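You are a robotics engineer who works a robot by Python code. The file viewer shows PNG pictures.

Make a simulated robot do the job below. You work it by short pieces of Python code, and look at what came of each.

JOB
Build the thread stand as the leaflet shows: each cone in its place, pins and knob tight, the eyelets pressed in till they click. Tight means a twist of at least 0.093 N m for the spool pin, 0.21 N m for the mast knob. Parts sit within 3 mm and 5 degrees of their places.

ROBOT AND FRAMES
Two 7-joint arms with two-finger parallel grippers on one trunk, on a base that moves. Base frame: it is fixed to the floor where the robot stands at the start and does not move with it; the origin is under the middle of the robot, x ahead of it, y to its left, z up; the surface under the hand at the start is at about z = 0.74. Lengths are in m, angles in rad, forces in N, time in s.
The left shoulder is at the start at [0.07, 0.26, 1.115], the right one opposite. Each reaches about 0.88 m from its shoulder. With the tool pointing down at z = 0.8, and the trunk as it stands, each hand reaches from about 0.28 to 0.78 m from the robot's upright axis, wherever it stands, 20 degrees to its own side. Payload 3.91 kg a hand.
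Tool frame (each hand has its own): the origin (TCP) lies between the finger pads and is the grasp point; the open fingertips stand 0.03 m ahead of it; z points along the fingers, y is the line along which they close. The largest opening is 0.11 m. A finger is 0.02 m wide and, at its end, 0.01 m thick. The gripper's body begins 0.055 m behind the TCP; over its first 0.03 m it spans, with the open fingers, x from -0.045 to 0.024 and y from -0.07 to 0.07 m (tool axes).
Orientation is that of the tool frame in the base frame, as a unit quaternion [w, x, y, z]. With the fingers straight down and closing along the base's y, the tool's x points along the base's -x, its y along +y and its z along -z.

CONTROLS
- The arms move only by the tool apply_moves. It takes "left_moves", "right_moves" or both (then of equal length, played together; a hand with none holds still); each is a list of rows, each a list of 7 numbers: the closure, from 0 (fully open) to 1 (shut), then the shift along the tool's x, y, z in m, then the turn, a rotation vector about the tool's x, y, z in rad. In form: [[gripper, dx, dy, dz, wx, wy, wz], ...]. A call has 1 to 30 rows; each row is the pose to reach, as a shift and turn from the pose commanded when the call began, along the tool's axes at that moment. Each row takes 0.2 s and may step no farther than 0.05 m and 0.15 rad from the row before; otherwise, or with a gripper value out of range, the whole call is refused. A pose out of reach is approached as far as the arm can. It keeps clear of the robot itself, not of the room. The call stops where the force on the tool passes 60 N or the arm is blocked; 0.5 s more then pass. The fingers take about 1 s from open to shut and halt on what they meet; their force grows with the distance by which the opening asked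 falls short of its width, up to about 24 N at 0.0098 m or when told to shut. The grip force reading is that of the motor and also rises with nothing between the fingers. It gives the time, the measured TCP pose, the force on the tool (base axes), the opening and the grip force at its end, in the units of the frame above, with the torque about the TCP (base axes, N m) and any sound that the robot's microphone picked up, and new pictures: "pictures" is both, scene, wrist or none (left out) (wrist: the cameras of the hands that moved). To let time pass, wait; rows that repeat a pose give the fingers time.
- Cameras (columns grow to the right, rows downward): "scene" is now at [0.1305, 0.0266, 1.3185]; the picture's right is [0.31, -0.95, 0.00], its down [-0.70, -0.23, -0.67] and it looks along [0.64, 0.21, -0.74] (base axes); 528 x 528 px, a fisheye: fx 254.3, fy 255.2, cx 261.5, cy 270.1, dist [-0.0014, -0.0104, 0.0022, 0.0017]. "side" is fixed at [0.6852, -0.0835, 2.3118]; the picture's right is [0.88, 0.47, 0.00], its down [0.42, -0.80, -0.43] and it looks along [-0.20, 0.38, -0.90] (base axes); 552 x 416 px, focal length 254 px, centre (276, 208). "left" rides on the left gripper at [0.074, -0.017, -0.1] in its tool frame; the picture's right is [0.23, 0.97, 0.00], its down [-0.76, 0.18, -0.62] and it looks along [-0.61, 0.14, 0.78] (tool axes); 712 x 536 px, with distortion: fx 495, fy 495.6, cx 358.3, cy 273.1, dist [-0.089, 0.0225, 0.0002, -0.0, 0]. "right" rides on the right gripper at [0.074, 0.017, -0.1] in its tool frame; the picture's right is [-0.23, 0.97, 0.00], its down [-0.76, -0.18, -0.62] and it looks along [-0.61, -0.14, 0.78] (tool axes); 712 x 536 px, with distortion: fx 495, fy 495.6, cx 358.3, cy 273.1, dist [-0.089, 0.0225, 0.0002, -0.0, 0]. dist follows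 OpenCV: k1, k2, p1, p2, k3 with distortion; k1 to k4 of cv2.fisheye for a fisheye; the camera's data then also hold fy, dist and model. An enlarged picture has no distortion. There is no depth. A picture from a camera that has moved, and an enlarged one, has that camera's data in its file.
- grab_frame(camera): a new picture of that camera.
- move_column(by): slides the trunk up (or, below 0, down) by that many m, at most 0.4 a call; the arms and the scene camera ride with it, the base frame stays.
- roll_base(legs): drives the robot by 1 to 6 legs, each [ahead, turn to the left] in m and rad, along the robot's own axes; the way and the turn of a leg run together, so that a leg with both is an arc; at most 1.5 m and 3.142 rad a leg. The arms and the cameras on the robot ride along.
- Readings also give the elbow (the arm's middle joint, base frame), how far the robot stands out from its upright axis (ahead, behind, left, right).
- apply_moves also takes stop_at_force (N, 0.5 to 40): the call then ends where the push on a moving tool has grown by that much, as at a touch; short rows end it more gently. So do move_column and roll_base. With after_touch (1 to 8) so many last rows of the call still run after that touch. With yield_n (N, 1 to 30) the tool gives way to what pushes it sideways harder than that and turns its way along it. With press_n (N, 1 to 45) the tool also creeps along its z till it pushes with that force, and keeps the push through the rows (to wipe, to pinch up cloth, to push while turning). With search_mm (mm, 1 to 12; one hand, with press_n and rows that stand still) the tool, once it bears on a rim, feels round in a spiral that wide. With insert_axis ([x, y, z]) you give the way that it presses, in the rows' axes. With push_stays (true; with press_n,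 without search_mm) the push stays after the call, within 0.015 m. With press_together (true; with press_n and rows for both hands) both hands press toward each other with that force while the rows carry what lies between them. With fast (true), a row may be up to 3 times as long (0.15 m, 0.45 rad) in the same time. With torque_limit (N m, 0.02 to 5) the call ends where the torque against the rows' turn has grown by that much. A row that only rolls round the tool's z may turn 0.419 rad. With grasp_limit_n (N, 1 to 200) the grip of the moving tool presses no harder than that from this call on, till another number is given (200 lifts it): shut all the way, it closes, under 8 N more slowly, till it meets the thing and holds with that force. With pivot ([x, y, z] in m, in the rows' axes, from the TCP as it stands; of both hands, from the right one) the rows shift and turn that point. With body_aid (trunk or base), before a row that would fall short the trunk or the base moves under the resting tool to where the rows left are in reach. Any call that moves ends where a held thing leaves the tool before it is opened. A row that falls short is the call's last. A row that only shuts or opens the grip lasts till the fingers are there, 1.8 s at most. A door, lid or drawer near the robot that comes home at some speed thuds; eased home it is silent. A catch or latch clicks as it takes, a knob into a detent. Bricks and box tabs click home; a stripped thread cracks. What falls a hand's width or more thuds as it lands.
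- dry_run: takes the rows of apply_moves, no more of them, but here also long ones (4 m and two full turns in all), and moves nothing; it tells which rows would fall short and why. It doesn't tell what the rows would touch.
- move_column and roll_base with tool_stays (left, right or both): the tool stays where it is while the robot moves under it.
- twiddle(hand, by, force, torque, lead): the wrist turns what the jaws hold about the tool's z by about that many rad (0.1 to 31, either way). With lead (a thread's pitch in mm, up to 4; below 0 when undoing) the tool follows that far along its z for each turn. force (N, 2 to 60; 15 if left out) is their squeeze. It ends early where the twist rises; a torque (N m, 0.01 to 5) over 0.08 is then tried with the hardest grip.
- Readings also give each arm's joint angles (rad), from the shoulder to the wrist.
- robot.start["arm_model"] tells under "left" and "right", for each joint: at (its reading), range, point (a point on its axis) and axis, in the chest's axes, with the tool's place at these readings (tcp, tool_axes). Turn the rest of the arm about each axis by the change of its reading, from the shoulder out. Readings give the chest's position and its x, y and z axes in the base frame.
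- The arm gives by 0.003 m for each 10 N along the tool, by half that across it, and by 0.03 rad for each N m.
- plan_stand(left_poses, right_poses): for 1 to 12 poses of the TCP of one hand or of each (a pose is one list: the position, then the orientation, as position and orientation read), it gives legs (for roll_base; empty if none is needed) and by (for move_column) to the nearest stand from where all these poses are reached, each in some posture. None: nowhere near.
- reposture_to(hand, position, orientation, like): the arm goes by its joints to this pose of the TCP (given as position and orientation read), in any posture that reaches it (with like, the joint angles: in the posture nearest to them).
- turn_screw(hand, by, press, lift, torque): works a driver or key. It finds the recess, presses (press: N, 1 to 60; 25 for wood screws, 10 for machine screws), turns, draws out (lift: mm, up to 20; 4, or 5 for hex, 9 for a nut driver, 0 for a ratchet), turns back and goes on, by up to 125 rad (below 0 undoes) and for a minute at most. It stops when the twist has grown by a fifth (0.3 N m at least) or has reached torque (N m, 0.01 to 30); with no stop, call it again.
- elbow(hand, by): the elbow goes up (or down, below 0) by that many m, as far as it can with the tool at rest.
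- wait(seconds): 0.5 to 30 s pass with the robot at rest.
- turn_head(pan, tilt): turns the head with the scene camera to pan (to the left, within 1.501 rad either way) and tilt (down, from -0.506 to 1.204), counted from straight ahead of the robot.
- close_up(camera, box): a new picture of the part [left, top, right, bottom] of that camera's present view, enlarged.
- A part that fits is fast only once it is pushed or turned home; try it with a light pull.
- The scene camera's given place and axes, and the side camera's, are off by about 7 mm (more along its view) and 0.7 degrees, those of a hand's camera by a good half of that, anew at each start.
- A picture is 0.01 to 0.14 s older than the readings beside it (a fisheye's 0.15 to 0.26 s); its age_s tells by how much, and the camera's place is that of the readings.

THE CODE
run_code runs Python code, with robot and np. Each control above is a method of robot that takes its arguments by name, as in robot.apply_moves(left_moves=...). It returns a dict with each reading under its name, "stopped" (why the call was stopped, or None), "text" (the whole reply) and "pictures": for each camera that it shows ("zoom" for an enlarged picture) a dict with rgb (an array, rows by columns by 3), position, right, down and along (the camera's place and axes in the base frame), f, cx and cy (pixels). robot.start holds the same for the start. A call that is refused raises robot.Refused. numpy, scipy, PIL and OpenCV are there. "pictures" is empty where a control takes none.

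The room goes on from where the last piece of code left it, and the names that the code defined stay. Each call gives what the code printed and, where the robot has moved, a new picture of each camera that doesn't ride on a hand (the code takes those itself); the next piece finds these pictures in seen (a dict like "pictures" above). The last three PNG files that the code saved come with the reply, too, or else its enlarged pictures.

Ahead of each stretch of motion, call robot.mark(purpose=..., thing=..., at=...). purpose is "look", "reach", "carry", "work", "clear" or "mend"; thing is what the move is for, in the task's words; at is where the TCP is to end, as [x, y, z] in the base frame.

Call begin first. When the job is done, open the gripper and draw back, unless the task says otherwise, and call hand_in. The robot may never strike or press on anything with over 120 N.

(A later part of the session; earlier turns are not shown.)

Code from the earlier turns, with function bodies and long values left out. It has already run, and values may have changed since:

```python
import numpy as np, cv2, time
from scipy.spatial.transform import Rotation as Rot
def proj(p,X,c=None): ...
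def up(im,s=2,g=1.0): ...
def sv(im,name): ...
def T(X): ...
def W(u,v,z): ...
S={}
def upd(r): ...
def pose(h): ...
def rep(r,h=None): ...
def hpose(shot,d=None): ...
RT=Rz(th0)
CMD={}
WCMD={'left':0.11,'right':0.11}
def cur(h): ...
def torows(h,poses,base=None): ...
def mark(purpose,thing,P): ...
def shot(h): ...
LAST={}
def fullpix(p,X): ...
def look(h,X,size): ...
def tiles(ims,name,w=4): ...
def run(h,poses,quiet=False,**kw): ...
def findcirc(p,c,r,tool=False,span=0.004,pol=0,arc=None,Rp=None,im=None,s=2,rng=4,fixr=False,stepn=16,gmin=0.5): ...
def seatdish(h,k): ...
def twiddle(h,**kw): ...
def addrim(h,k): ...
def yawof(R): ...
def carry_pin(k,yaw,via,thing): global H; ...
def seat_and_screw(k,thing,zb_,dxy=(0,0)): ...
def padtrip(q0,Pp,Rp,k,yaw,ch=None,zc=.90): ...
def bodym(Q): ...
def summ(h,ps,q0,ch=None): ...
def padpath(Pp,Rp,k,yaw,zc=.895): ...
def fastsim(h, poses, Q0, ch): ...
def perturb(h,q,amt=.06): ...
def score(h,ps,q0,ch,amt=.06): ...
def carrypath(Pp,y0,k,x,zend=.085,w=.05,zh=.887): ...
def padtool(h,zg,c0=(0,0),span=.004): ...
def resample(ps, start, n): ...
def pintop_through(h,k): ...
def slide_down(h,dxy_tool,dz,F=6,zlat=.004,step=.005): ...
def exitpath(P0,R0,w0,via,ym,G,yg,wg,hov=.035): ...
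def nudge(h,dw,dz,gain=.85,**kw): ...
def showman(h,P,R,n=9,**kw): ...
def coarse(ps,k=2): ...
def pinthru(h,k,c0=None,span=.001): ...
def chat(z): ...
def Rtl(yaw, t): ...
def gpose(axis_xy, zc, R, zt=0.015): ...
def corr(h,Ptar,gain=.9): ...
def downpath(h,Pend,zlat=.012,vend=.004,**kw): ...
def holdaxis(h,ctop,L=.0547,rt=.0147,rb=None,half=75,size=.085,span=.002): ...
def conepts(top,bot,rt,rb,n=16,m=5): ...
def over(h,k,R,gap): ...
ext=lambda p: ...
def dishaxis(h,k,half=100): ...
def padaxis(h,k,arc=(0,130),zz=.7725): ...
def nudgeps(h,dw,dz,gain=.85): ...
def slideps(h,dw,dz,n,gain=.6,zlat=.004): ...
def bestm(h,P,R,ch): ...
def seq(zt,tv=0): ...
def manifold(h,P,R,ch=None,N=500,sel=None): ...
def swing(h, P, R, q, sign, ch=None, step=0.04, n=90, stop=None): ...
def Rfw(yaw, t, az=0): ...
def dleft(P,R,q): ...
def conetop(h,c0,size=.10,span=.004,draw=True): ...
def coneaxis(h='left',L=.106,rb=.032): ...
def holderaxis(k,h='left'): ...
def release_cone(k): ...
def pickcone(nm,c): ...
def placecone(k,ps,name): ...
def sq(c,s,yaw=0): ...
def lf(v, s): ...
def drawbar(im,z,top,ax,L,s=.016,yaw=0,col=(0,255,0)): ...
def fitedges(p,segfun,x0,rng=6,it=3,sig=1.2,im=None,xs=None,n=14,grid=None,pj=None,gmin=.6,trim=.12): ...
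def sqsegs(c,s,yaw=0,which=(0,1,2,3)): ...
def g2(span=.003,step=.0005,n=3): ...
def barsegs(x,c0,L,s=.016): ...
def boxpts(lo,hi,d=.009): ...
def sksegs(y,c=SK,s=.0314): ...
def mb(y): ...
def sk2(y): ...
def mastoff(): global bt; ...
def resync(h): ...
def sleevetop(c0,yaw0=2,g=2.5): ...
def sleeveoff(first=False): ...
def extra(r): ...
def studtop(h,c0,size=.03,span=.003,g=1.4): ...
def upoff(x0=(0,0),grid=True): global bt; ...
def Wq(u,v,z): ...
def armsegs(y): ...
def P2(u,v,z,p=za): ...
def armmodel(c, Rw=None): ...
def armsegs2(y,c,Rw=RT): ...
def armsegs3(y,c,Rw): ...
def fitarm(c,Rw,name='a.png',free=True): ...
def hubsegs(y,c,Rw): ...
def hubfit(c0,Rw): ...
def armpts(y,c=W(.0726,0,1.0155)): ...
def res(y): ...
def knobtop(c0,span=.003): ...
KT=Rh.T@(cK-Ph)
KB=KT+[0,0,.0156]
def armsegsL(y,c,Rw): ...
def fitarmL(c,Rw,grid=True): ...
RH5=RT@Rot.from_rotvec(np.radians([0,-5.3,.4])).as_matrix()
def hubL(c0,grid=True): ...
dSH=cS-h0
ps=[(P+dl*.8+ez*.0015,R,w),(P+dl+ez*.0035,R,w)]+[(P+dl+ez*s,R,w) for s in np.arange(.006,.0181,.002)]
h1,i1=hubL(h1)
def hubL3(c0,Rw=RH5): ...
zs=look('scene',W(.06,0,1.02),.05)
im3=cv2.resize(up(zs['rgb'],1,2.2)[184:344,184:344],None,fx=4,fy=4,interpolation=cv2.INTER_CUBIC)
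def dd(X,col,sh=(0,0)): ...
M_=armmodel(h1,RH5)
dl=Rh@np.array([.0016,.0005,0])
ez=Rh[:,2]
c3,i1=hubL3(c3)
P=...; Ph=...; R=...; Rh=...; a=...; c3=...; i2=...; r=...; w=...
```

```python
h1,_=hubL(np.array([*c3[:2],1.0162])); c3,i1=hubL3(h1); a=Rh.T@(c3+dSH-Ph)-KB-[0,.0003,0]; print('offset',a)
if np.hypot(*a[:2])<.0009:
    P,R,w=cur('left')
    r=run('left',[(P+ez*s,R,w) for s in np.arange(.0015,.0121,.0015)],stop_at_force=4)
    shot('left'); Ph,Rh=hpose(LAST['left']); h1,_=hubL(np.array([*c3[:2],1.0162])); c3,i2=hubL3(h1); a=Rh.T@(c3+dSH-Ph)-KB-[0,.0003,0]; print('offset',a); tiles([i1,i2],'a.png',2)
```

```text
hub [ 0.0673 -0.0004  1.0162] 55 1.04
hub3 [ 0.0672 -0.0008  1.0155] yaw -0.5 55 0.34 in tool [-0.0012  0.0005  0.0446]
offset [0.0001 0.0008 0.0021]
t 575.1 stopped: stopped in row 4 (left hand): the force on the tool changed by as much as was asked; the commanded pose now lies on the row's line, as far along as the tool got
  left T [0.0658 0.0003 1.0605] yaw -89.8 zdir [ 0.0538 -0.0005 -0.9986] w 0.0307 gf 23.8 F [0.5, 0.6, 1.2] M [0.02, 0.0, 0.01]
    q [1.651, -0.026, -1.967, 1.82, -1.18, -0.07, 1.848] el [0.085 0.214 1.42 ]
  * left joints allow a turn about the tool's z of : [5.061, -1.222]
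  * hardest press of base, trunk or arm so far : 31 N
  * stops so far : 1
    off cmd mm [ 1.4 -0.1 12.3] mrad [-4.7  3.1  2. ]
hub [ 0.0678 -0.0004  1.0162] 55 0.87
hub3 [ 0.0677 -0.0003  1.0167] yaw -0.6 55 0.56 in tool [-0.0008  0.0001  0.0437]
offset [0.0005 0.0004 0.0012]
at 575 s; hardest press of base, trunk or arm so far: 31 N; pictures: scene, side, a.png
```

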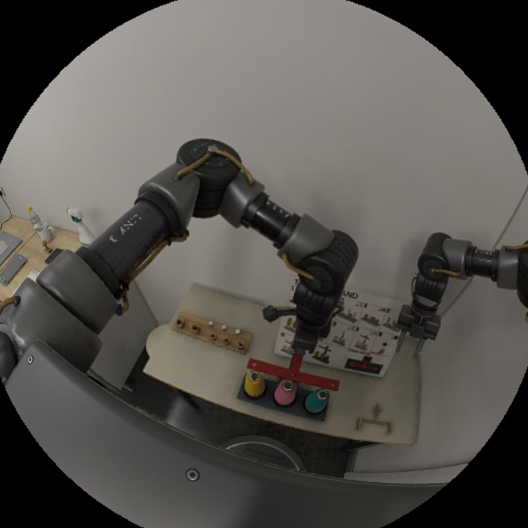

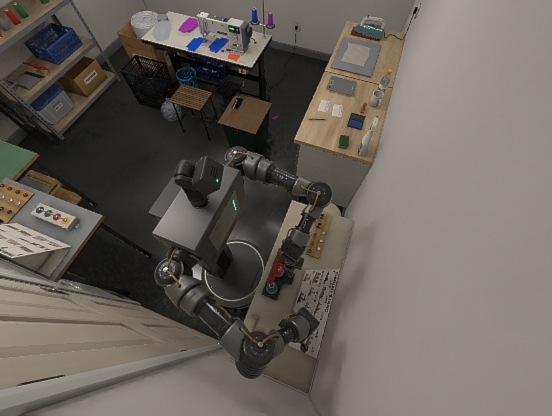

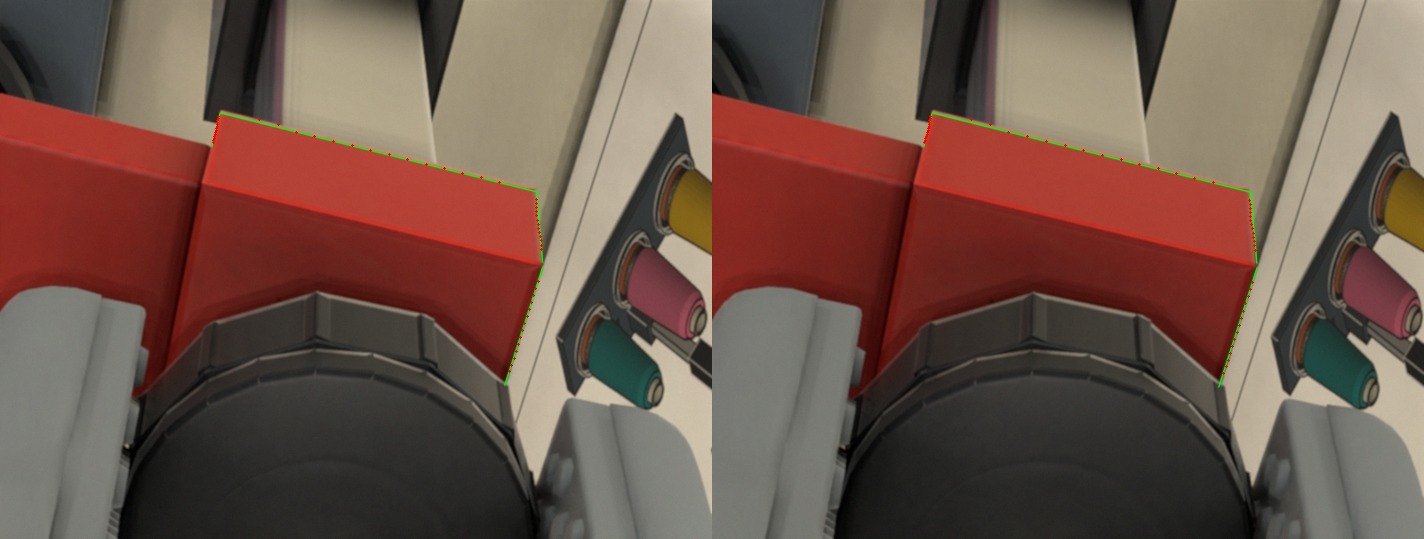

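```python
import inspect
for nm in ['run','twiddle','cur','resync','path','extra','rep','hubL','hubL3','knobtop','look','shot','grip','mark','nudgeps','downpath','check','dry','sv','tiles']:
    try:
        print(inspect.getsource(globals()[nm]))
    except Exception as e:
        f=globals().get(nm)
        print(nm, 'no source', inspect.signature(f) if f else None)
print(cur('left'))
print(CMD['left'])
```

```text
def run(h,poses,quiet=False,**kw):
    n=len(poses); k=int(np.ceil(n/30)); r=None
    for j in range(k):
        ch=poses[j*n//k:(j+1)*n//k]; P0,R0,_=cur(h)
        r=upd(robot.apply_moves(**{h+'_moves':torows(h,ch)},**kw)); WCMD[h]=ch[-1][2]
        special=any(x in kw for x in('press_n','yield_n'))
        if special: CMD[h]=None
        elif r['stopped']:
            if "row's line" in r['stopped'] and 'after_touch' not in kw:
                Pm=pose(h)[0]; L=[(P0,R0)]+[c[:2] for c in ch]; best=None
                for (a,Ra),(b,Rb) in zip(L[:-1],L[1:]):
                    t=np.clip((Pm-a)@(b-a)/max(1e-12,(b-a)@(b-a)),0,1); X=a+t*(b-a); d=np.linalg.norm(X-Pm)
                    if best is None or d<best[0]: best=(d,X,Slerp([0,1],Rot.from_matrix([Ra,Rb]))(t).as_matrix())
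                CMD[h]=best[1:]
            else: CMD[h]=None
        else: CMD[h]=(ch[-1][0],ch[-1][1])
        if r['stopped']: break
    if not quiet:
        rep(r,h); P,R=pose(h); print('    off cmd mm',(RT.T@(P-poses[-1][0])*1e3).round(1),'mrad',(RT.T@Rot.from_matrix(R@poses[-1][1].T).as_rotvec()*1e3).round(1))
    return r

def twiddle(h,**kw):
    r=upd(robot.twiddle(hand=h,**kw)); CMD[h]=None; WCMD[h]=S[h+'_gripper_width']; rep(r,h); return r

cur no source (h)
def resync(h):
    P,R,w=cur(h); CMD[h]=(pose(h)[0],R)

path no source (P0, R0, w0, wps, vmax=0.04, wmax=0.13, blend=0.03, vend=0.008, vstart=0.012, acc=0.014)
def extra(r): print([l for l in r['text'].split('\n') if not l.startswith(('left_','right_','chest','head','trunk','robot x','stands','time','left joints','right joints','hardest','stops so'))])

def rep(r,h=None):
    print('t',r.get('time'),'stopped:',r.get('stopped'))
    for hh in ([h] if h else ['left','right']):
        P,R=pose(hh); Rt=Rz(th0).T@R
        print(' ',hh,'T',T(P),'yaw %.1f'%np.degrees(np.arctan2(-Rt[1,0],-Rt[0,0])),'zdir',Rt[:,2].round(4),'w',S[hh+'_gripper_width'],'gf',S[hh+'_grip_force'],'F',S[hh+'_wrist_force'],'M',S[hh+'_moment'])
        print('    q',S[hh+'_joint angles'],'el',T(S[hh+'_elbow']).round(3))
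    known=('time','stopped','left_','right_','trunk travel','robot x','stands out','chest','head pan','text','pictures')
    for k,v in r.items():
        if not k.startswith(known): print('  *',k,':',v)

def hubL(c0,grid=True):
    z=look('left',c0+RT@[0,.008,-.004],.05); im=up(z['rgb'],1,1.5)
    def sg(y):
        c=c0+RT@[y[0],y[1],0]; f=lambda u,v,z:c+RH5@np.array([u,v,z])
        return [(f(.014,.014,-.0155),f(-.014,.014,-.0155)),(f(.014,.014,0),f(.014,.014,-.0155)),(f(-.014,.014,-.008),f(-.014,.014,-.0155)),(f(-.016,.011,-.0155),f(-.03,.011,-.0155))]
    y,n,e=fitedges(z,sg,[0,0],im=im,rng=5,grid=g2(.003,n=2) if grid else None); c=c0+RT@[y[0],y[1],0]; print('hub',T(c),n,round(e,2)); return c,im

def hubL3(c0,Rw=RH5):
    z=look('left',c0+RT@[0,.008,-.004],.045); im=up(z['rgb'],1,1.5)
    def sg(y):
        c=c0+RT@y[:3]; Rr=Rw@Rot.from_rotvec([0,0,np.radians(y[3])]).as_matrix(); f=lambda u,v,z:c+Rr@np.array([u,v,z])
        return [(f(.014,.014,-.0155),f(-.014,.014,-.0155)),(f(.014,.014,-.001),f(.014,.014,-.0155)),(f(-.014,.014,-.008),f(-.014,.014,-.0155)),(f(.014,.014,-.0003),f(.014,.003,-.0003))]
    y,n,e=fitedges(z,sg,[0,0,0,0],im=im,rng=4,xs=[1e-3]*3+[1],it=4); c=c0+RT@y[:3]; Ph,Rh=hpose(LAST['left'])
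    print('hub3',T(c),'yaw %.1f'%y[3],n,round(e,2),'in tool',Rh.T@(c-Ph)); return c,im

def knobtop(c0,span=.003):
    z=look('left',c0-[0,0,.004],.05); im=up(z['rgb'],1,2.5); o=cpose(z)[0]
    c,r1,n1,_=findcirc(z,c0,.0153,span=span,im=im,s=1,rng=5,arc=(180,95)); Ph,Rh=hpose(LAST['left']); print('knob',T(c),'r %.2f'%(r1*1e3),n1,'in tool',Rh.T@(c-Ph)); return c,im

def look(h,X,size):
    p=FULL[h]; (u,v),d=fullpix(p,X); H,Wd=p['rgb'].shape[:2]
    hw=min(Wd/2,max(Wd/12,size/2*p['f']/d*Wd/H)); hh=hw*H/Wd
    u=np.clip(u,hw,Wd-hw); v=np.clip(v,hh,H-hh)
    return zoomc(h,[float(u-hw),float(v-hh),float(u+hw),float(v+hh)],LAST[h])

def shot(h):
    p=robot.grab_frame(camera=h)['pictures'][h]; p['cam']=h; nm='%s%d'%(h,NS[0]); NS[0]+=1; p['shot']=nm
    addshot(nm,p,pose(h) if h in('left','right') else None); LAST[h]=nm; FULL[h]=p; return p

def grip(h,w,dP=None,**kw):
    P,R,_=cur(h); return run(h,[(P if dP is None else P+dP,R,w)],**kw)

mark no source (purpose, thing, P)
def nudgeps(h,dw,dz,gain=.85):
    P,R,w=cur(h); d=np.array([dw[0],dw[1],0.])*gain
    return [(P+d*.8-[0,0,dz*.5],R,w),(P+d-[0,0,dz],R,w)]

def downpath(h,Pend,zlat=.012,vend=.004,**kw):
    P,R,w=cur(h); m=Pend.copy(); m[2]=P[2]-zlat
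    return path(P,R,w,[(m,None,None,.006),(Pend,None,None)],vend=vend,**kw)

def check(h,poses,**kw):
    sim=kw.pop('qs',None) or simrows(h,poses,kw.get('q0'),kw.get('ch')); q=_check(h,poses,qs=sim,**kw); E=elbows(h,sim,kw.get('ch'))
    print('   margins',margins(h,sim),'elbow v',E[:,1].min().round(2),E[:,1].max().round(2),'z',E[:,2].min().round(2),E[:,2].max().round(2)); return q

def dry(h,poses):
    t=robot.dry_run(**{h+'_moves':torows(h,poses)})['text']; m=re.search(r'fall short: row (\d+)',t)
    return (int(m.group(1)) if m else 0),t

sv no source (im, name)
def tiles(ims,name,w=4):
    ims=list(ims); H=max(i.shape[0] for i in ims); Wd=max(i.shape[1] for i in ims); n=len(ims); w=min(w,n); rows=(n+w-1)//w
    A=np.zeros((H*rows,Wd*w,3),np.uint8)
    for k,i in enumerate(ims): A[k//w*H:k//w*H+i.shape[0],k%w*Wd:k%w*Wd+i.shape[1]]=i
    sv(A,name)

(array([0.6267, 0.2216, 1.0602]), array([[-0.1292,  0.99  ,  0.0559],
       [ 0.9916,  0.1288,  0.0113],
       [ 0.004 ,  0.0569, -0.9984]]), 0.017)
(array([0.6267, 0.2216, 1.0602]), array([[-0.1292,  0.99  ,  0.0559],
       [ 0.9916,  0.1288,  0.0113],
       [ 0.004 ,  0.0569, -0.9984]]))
at 575 s; hardest press of base, trunk or arm so far: 31 N; pictures: none, as the robot has not moved
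```

```python
p=shot('left'); sv(p['rgb'],'l_full.png')
P,R=pose('left')
print(T(P), S['left_wrist_force'], S['left_moment'], S['left_gripper_width'], S['left_grip_force'])
z=look('left',P+R@[0,0,0.036],0.07); sv(up(z['rgb'],1,2.0),'l_zoom.png')
ps=shot('scene'); 
try:
    z2=look('scene',P+R@[0,0,0.036],0.12); sv(z2['rgb'],'s_zoom.png')
except Exception as e: print(e)
```

```text
[0.0658 0.0003 1.0605] [0.5, 0.6, 1.2] [0.02, 0.0, 0.01] 0.0307 23.8
at 575 s; hardest press of base, trunk or arm so far: 31 N; pictures: l_full.png, l_zoom.png, s_zoom.png
```

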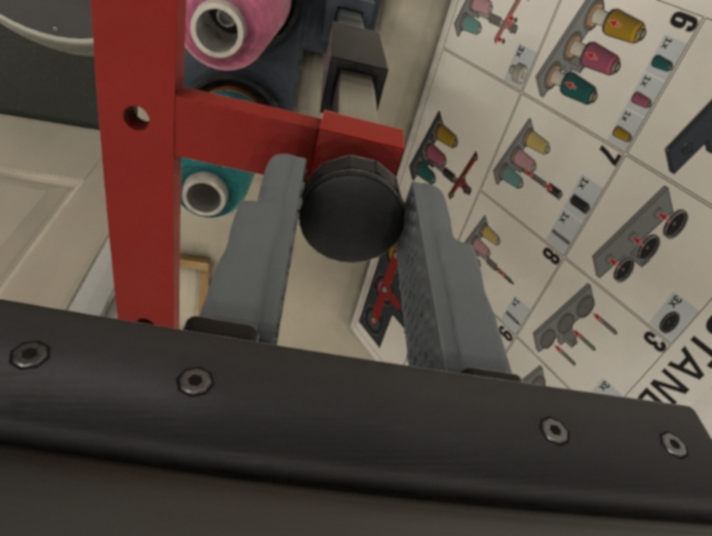

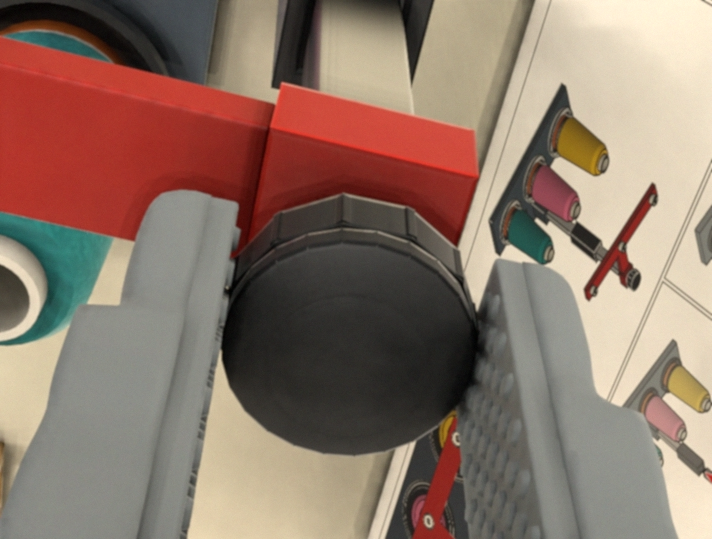

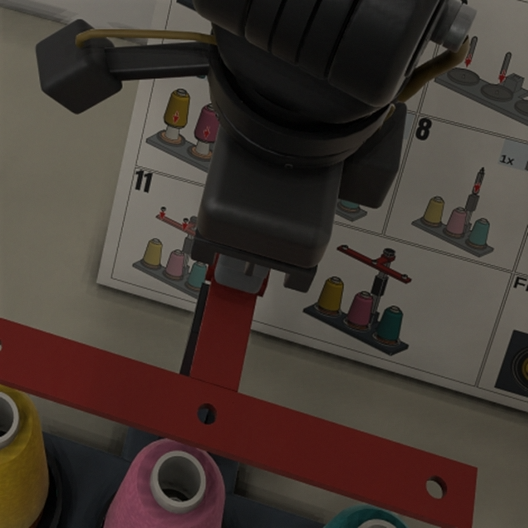

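```python
p=shot('right'); sv(p['rgb'],'r_full.png')
P,R=pose('left'); X=P+R@[0,0,0.036]
print(fullpix(p,X), T(p['position']))
ps=shot('side')
z2=look('side',X,0.2); sv(z2['rgb'],'side_zoom.png')
```

```text
(array([-36.9628, 551.367 ]), np.float64(0.36107014305052076)) [ 0.2166 -0.3164  1.1275]
at 575 s; hardest press of base, trunk or arm so far: 31 N; pictures: r_full.png, side_zoom.png
```

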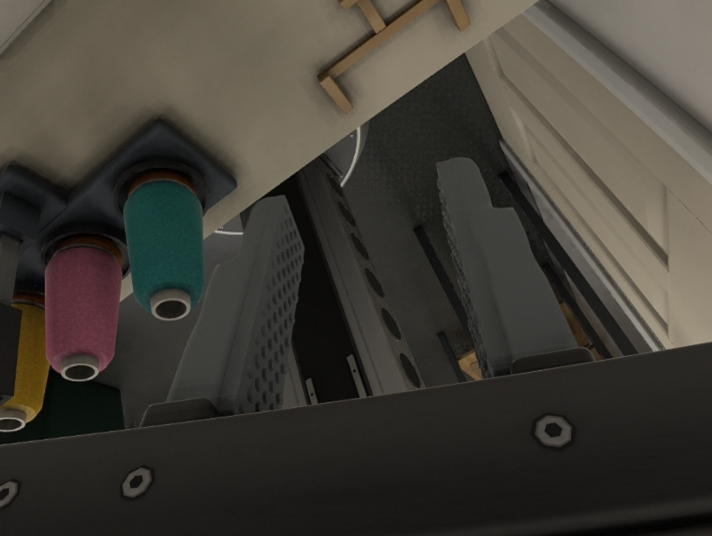

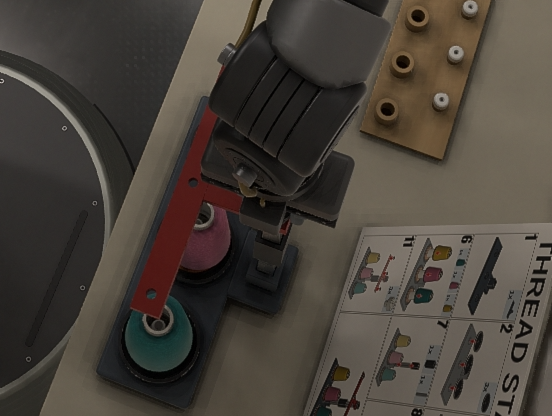

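```python
P,R=pose('left'); Pb4,Rb4=P.copy(),R.copy()
shot('left'); c0=P+R@[-0.0012,0.0003,0.044]
c1,im=hubL(c0); c1,im=hubL3(c1); HUB0=c1.copy()
g=1-0.017/0.11
rows=[[g,0,0,0,0,0,0]]*2+[[g,0,0,0,0,0,a] for a in np.cumsum([0.2,0.3]+[0.38]*10+[0.25])]+[[g,0,0,0,0,0,4.55]]
print(torows('left',[cur('left')]))
print(robot.dry_run(left_moves=rows)['text'][:400])
```

```text
hub [ 0.0678 -0.0002  1.0166] 55 0.99
hub3 [ 0.0677 -0.0003  1.0167] yaw -0.6 55 0.44 in tool [-0.0008  0.      0.0436]
[[0.8454545454545455, 0.0, 0.0, 0.0, 0.0, 0.0, 0.0]]
every row is in reach
at 575 s; hardest press of base, trunk or arm so far: 31 N; pictures: scene, side, 933_zoom.png, 934_zoom.png
```

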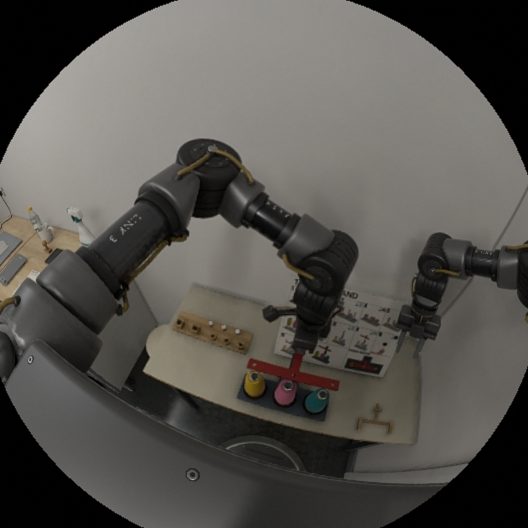

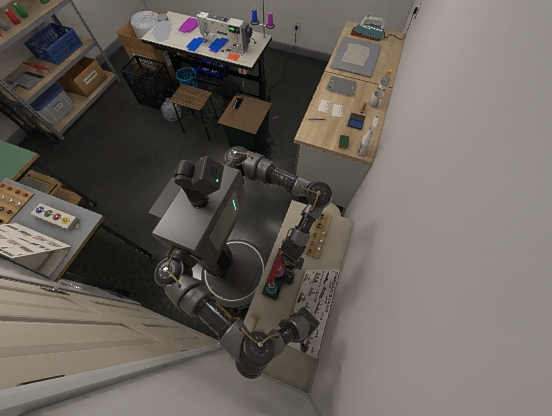

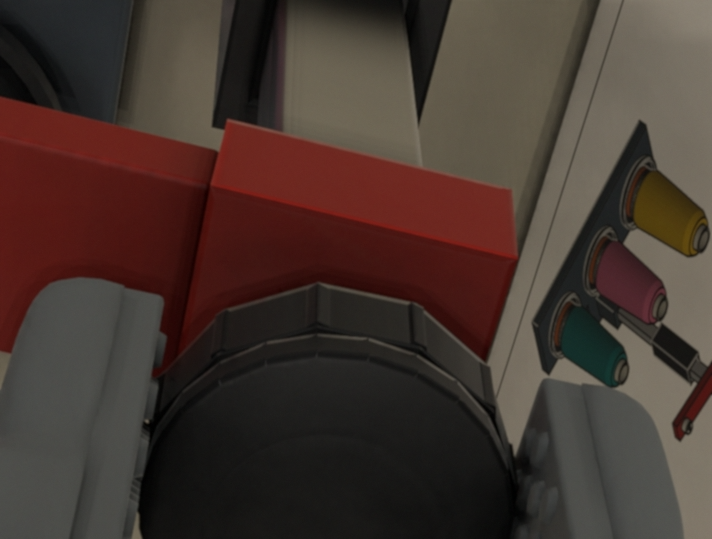

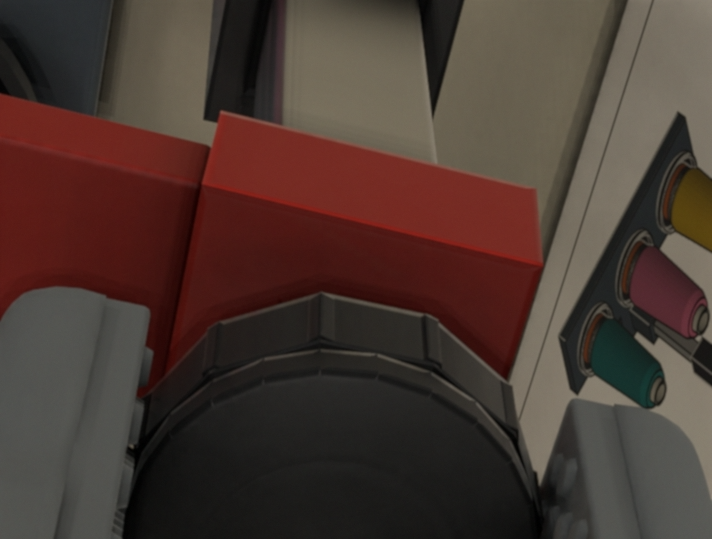

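```python
mark('work','mast knob',Pb4+Rb4@[0,0,0.001])
r=upd(robot.apply_moves(left_moves=rows,press_n=5,pivot=[-0.001,0.0002,0.03],torque_limit=0.2)); CMD['left']=None
rep(r,'left'); extra(r)
P,R=pose('left'); print('sank mm',(Rb4.T@(P-Pb4))*1e3, 'roll',Rot.from_matrix(Rb4.T@R).as_rotvec())
p=shot('left'); sv(p['rgb'],'l_full.png')
z=look('left',P+R@[0,0,0.036],0.07); sv(up(z['rgb'],1,2.0),'l_zoom.png')
```

```text
t 578.7 stopped: None
  left T [0.0648 0.0004 1.0531] yaw 9.2 zdir [ 0.054  -0.0011 -0.9985] w 0.0307 gf 23.8 F [-0.6, -0.1, 6.0] M [-0.01, 0.02, 0.05]
    q [1.908, -0.215, -2.382, 1.855, -0.667, 0.058, -2.562] el [0.061 0.152 1.503]
  * left joints allow a turn about the tool's z of : [0.524, -5.76]
  * hardest press of base, trunk or arm so far : 31 N
  * stops so far : 1
[]
sank mm [ 0.0374 -1.401   7.3353] roll [ 0.0004 -0.0007 -1.7264]
at 579 s; hardest press of base, trunk or arm so far: 31 N; pictures: scene, side, l_full.png, l_zoom.png
```

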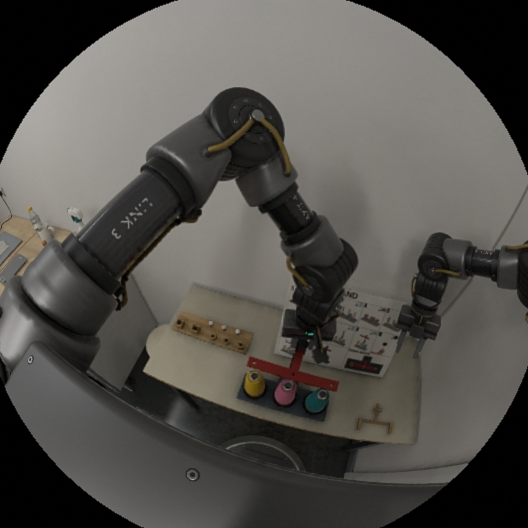

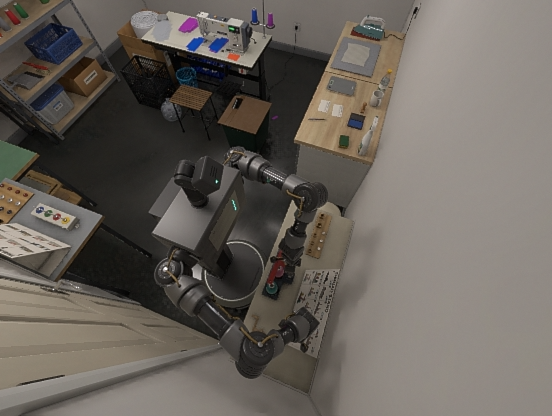

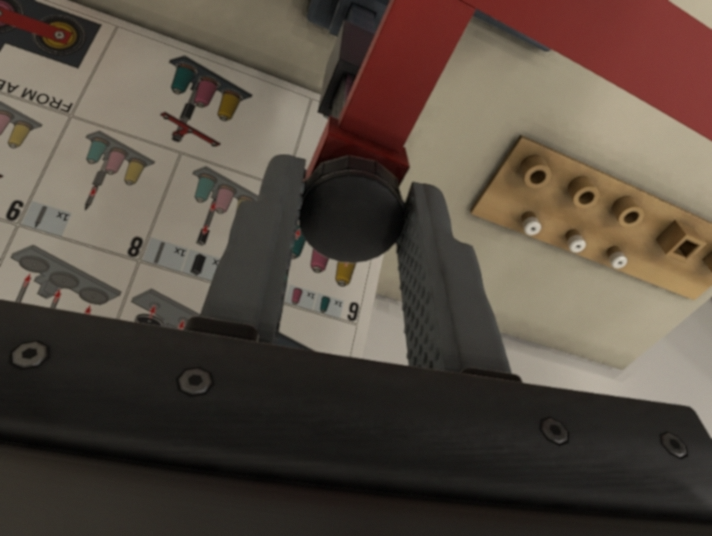

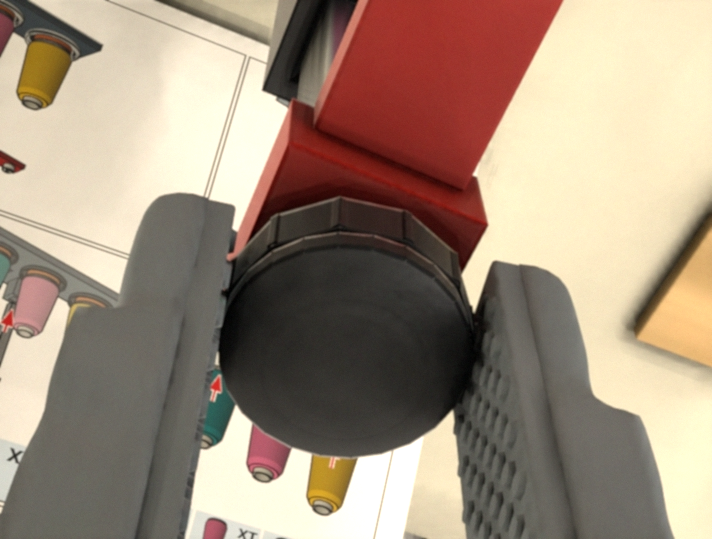

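```python
P,R=pose('left')
go=1-0.042/0.11
sh=np.array([-0.0012,0.0003,-0.004])+R.T@(RT@[0.0005,0,0])
rows=[[go,0,0,-0.002,0,0,0],[go,0,0,-0.0025,0,0,0],[go,*sh,0,0,-0.12]]+[[go,*sh,0,0,-0.12-a] for a in np.cumsum([0.3]+[0.39]*10+[0.23])]
print(robot.dry_run(left_moves=rows)['text'][:300])
mark('work','mast knob',P+R@sh)
r=upd(robot.apply_moves(left_moves=rows)); CMD['left']=None; WCMD['left']=0.042
rep(r,'left'); extra(r)
P,R=pose('left')
p=shot('left')
c1,im=hubL(HUB0); c1,im=hubL3(c1)
k,im2=knobtop(P+R@[0,0,0.0187])
print('knob top - hub top',RT.T@(k-c1))
tiles([im,im2],'t.png',2)
```

```text
every row is in reach
t 582.0 stopped: None
  left T [ 0.0672 -0.0002  1.0554] yaw -89.8 zdir [ 0.0551 -0.002  -0.9985] w 0.042 gf 0.1 F [-0.1, 0.1, 0.7] M [-0.02, -0.02, -0.01]
    q [1.597, -0.012, -1.915, 1.796, -1.241, -0.103, 1.817] el [0.086 0.215 1.403]
  * left joints allow a turn about the tool's z of : [5.061, -1.222]
  * hardest press of base, trunk or arm so far : 31 N
  * stops so far : 1
[]
hub [ 0.0684 -0.0005  1.0167] 55 1.33
hub3 [ 0.0687 -0.0011  1.015 ] yaw 0.2 53 0.12 in tool [-0.0012 -0.0005  0.0398]
knob [0.0681 0.0009 1.0367] r 15.00 52 in tool [0.0008 0.0001 0.0181]
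knob top - hub top [-0.0006  0.002   0.0217]
at 582 s; hardest press of base, trunk or arm so far: 31 N; pictures: scene, side, t.png
```

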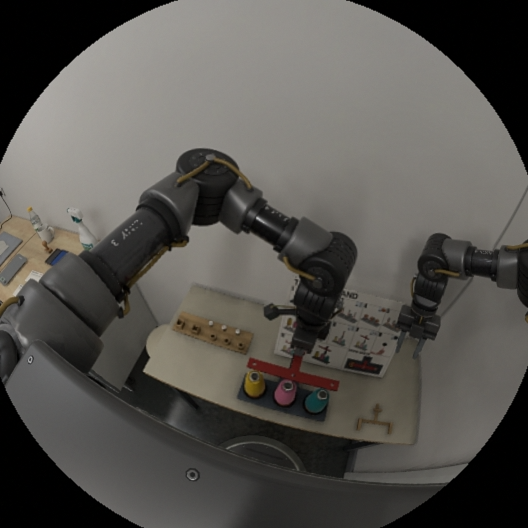

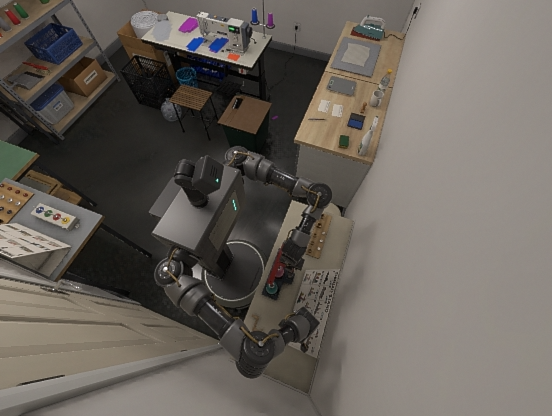

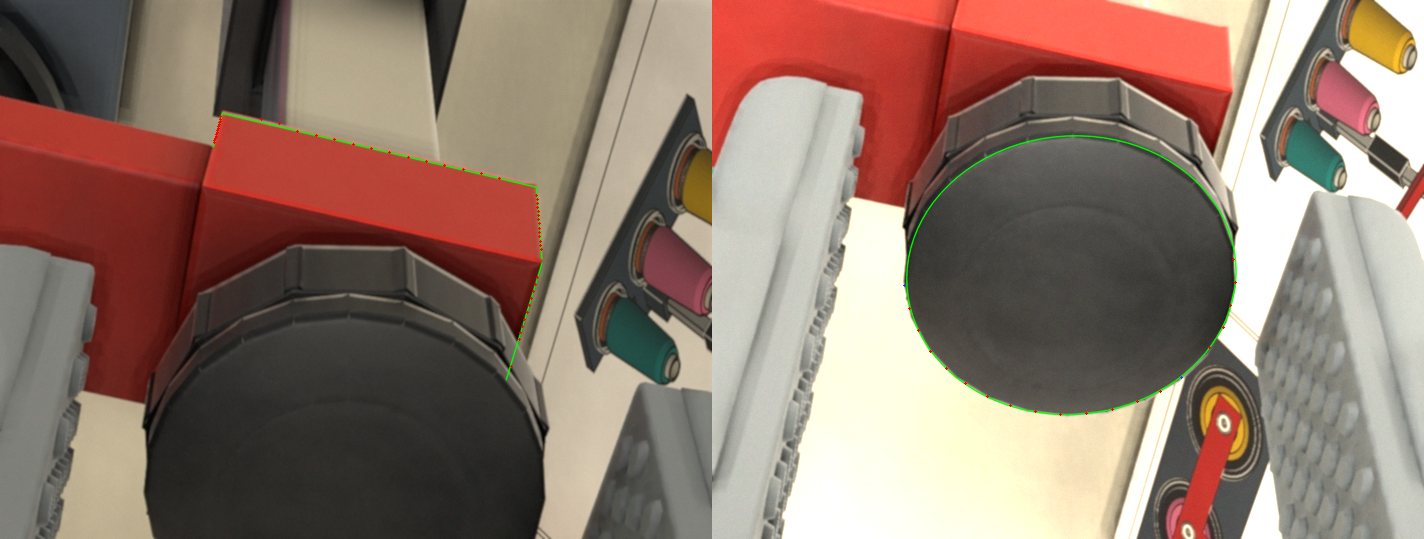

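```python
P,R=pose('left'); Ptw=P.copy()
mark('work','mast knob',P+R@[0,0,0.004])
r=twiddle('left',by=31,lead=1,torque=0.29); extra(r)
P,R=pose('left'); print('sank',(P-Ptw)*1e3)
p=shot('left'); sv(p['rgb'],'l_full.png')
z=look('left',P+R@[0,0,0.036],0.07); sv(up(z['rgb'],1,2.0),'l_zoom.png')
```

```text
t 643.8 stopped: None
  left T [0.0673 0.0028 1.0514] yaw -0.3 zdir [ 0.0414 -0.0108 -0.9991] w 0.0475 gf 0.2 F [-0.3, 0.9, 0.3] M [0.0, 0.02, -0.01]
    q [1.609, 0.0, -1.939, 1.805, -1.201, -0.089, -2.915] el [0.086 0.221 1.402]
  * hardest press of base, trunk or arm so far : 31 N
  * stops so far : 1
  * fingers rolled : 20.42
  * strokes : 7
['fingers rolled: 20.42', 'strokes: 7']
sank [-0.3  3.  -4. ]
at 644 s; hardest press of base, trunk or arm so far: 31 N; pictures: scene, side, l_full.png, l_zoom.png
```

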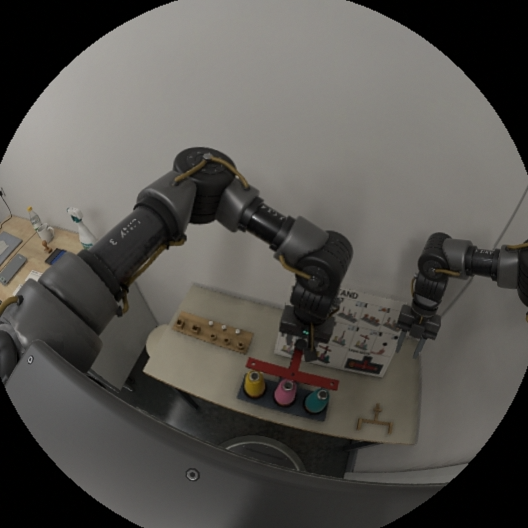

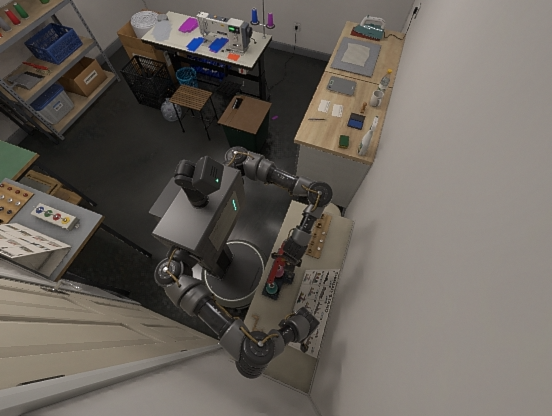

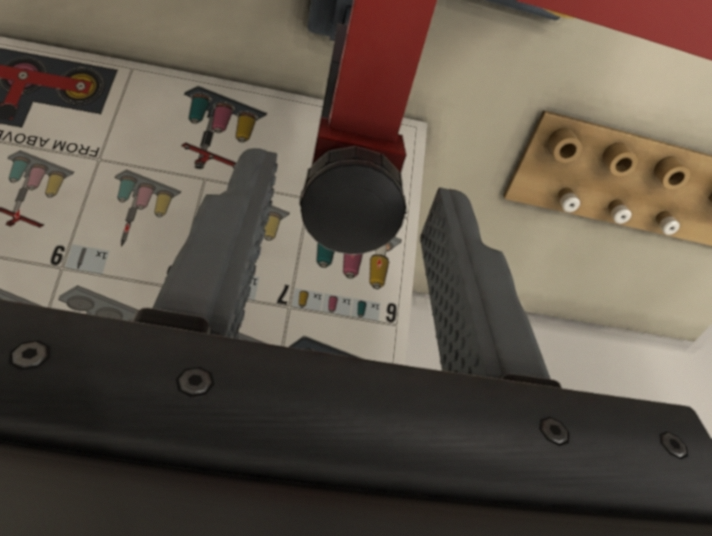

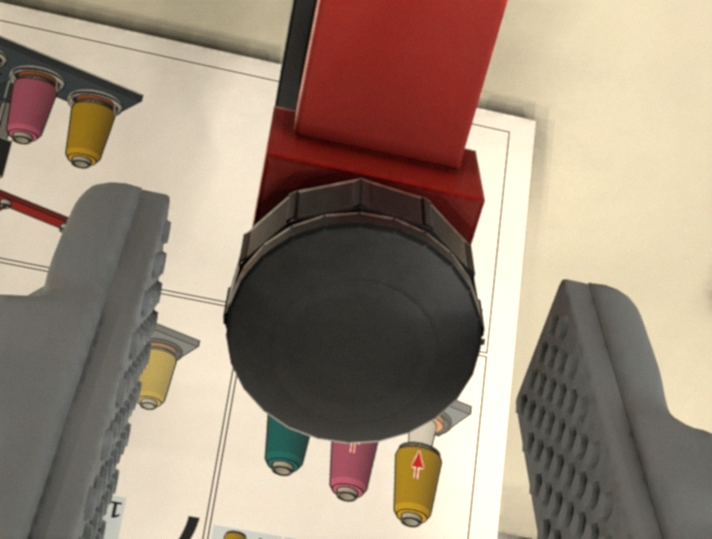

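```python
print(r['text'][-700:])
P,R=pose('left')
k,im2=knobtop(P+R@[0.003,0,0.0195],span=.004)
# side edges for a radius-fixed depth
z=look('left',k-[0,0,.004],.05); im=up(z['rgb'],1,2.5)
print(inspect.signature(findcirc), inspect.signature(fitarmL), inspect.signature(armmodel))
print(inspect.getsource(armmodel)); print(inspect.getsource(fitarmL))
ps=shot('scene'); z2=look('scene',W(0.02,0,1.0),0.3); 
tiles([im2,up(z2['rgb'],1,2.0)],'t.png',2)
```

```text
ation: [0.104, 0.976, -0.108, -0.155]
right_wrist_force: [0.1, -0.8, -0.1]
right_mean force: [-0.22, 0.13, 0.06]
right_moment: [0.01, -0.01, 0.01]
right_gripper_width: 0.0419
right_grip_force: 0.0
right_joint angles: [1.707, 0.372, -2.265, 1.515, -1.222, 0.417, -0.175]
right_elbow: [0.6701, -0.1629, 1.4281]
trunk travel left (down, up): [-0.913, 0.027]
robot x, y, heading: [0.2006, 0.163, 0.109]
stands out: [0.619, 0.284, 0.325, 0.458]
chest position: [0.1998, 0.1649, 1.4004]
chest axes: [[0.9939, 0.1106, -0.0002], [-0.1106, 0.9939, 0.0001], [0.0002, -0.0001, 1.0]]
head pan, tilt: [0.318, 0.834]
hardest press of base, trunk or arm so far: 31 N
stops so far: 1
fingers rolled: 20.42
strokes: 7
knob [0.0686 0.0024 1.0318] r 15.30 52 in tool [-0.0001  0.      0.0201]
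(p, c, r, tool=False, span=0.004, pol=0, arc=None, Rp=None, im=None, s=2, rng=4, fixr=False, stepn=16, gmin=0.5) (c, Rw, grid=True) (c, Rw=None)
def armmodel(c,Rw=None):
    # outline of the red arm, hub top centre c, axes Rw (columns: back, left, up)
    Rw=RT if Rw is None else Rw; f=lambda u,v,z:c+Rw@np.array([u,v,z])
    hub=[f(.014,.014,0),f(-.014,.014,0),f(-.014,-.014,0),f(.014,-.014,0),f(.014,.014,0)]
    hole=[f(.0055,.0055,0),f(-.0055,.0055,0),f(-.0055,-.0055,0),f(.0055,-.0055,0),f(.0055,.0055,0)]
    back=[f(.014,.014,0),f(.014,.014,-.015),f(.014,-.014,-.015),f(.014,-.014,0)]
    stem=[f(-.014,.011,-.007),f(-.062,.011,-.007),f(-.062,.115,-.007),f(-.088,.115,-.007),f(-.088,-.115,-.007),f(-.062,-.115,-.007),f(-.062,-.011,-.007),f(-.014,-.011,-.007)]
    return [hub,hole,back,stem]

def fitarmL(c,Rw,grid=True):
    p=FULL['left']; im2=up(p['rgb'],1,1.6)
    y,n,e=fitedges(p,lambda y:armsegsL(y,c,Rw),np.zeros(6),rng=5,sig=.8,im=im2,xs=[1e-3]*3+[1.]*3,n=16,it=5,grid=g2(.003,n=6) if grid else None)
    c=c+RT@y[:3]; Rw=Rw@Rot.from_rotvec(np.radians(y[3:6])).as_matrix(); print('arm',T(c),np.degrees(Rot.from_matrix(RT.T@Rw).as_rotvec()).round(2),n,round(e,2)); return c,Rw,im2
at 644 s; hardest press of base, trunk or arm so far: 31 N; pictures: t.png
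```

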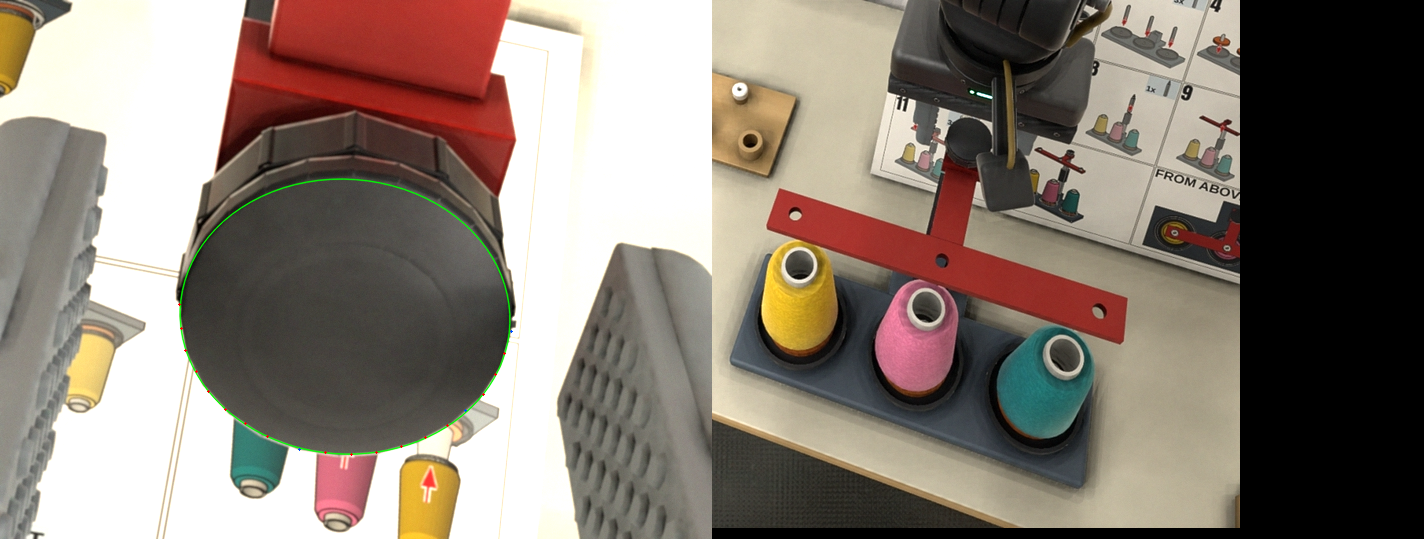

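```python
P,R=pose('left'); Ptw=P.copy()
mark('work','mast knob',P+R@[0,0,0.001])
r=twiddle('left',by=14,lead=1,torque=0.29); extra(r)
P,R=pose('left'); print('sank',(P-Ptw)*1e3)
p=shot('left'); 
ps=shot('scene'); z2=look('scene',W(0.02,0,1.0),0.3); 
tiles([p['rgb'],up(z2['rgb'],1,2.0)],'t.png',2)
```

```text
t 667.2 stopped: the twist at the wrist rose to the torque asked for
  left T [0.0674 0.003  1.0519] yaw 77.0 zdir [ 0.0406 -0.0058 -0.9992] w 0.0461 gf 0.1 F [-0.1, 0.5, 0.6] M [0.0, -0.02, 0.01]
    q [1.513, 0.021, -1.805, 1.772, -1.356, -0.143, -1.604] el [0.087 0.23  1.373]
  * hardest press of base, trunk or arm so far : 31 N
  * stops so far : 1
  * fingers rolled : 2.339
  * strokes : 3
['fingers rolled: 2.339', 'strokes: 3', 'stopped: the twist at the wrist rose to the torque asked for']
sank [0.1 0.2 0.5]
at 667 s; hardest press of base, trunk or arm so far: 31 N; pictures: scene, side, t.png
```

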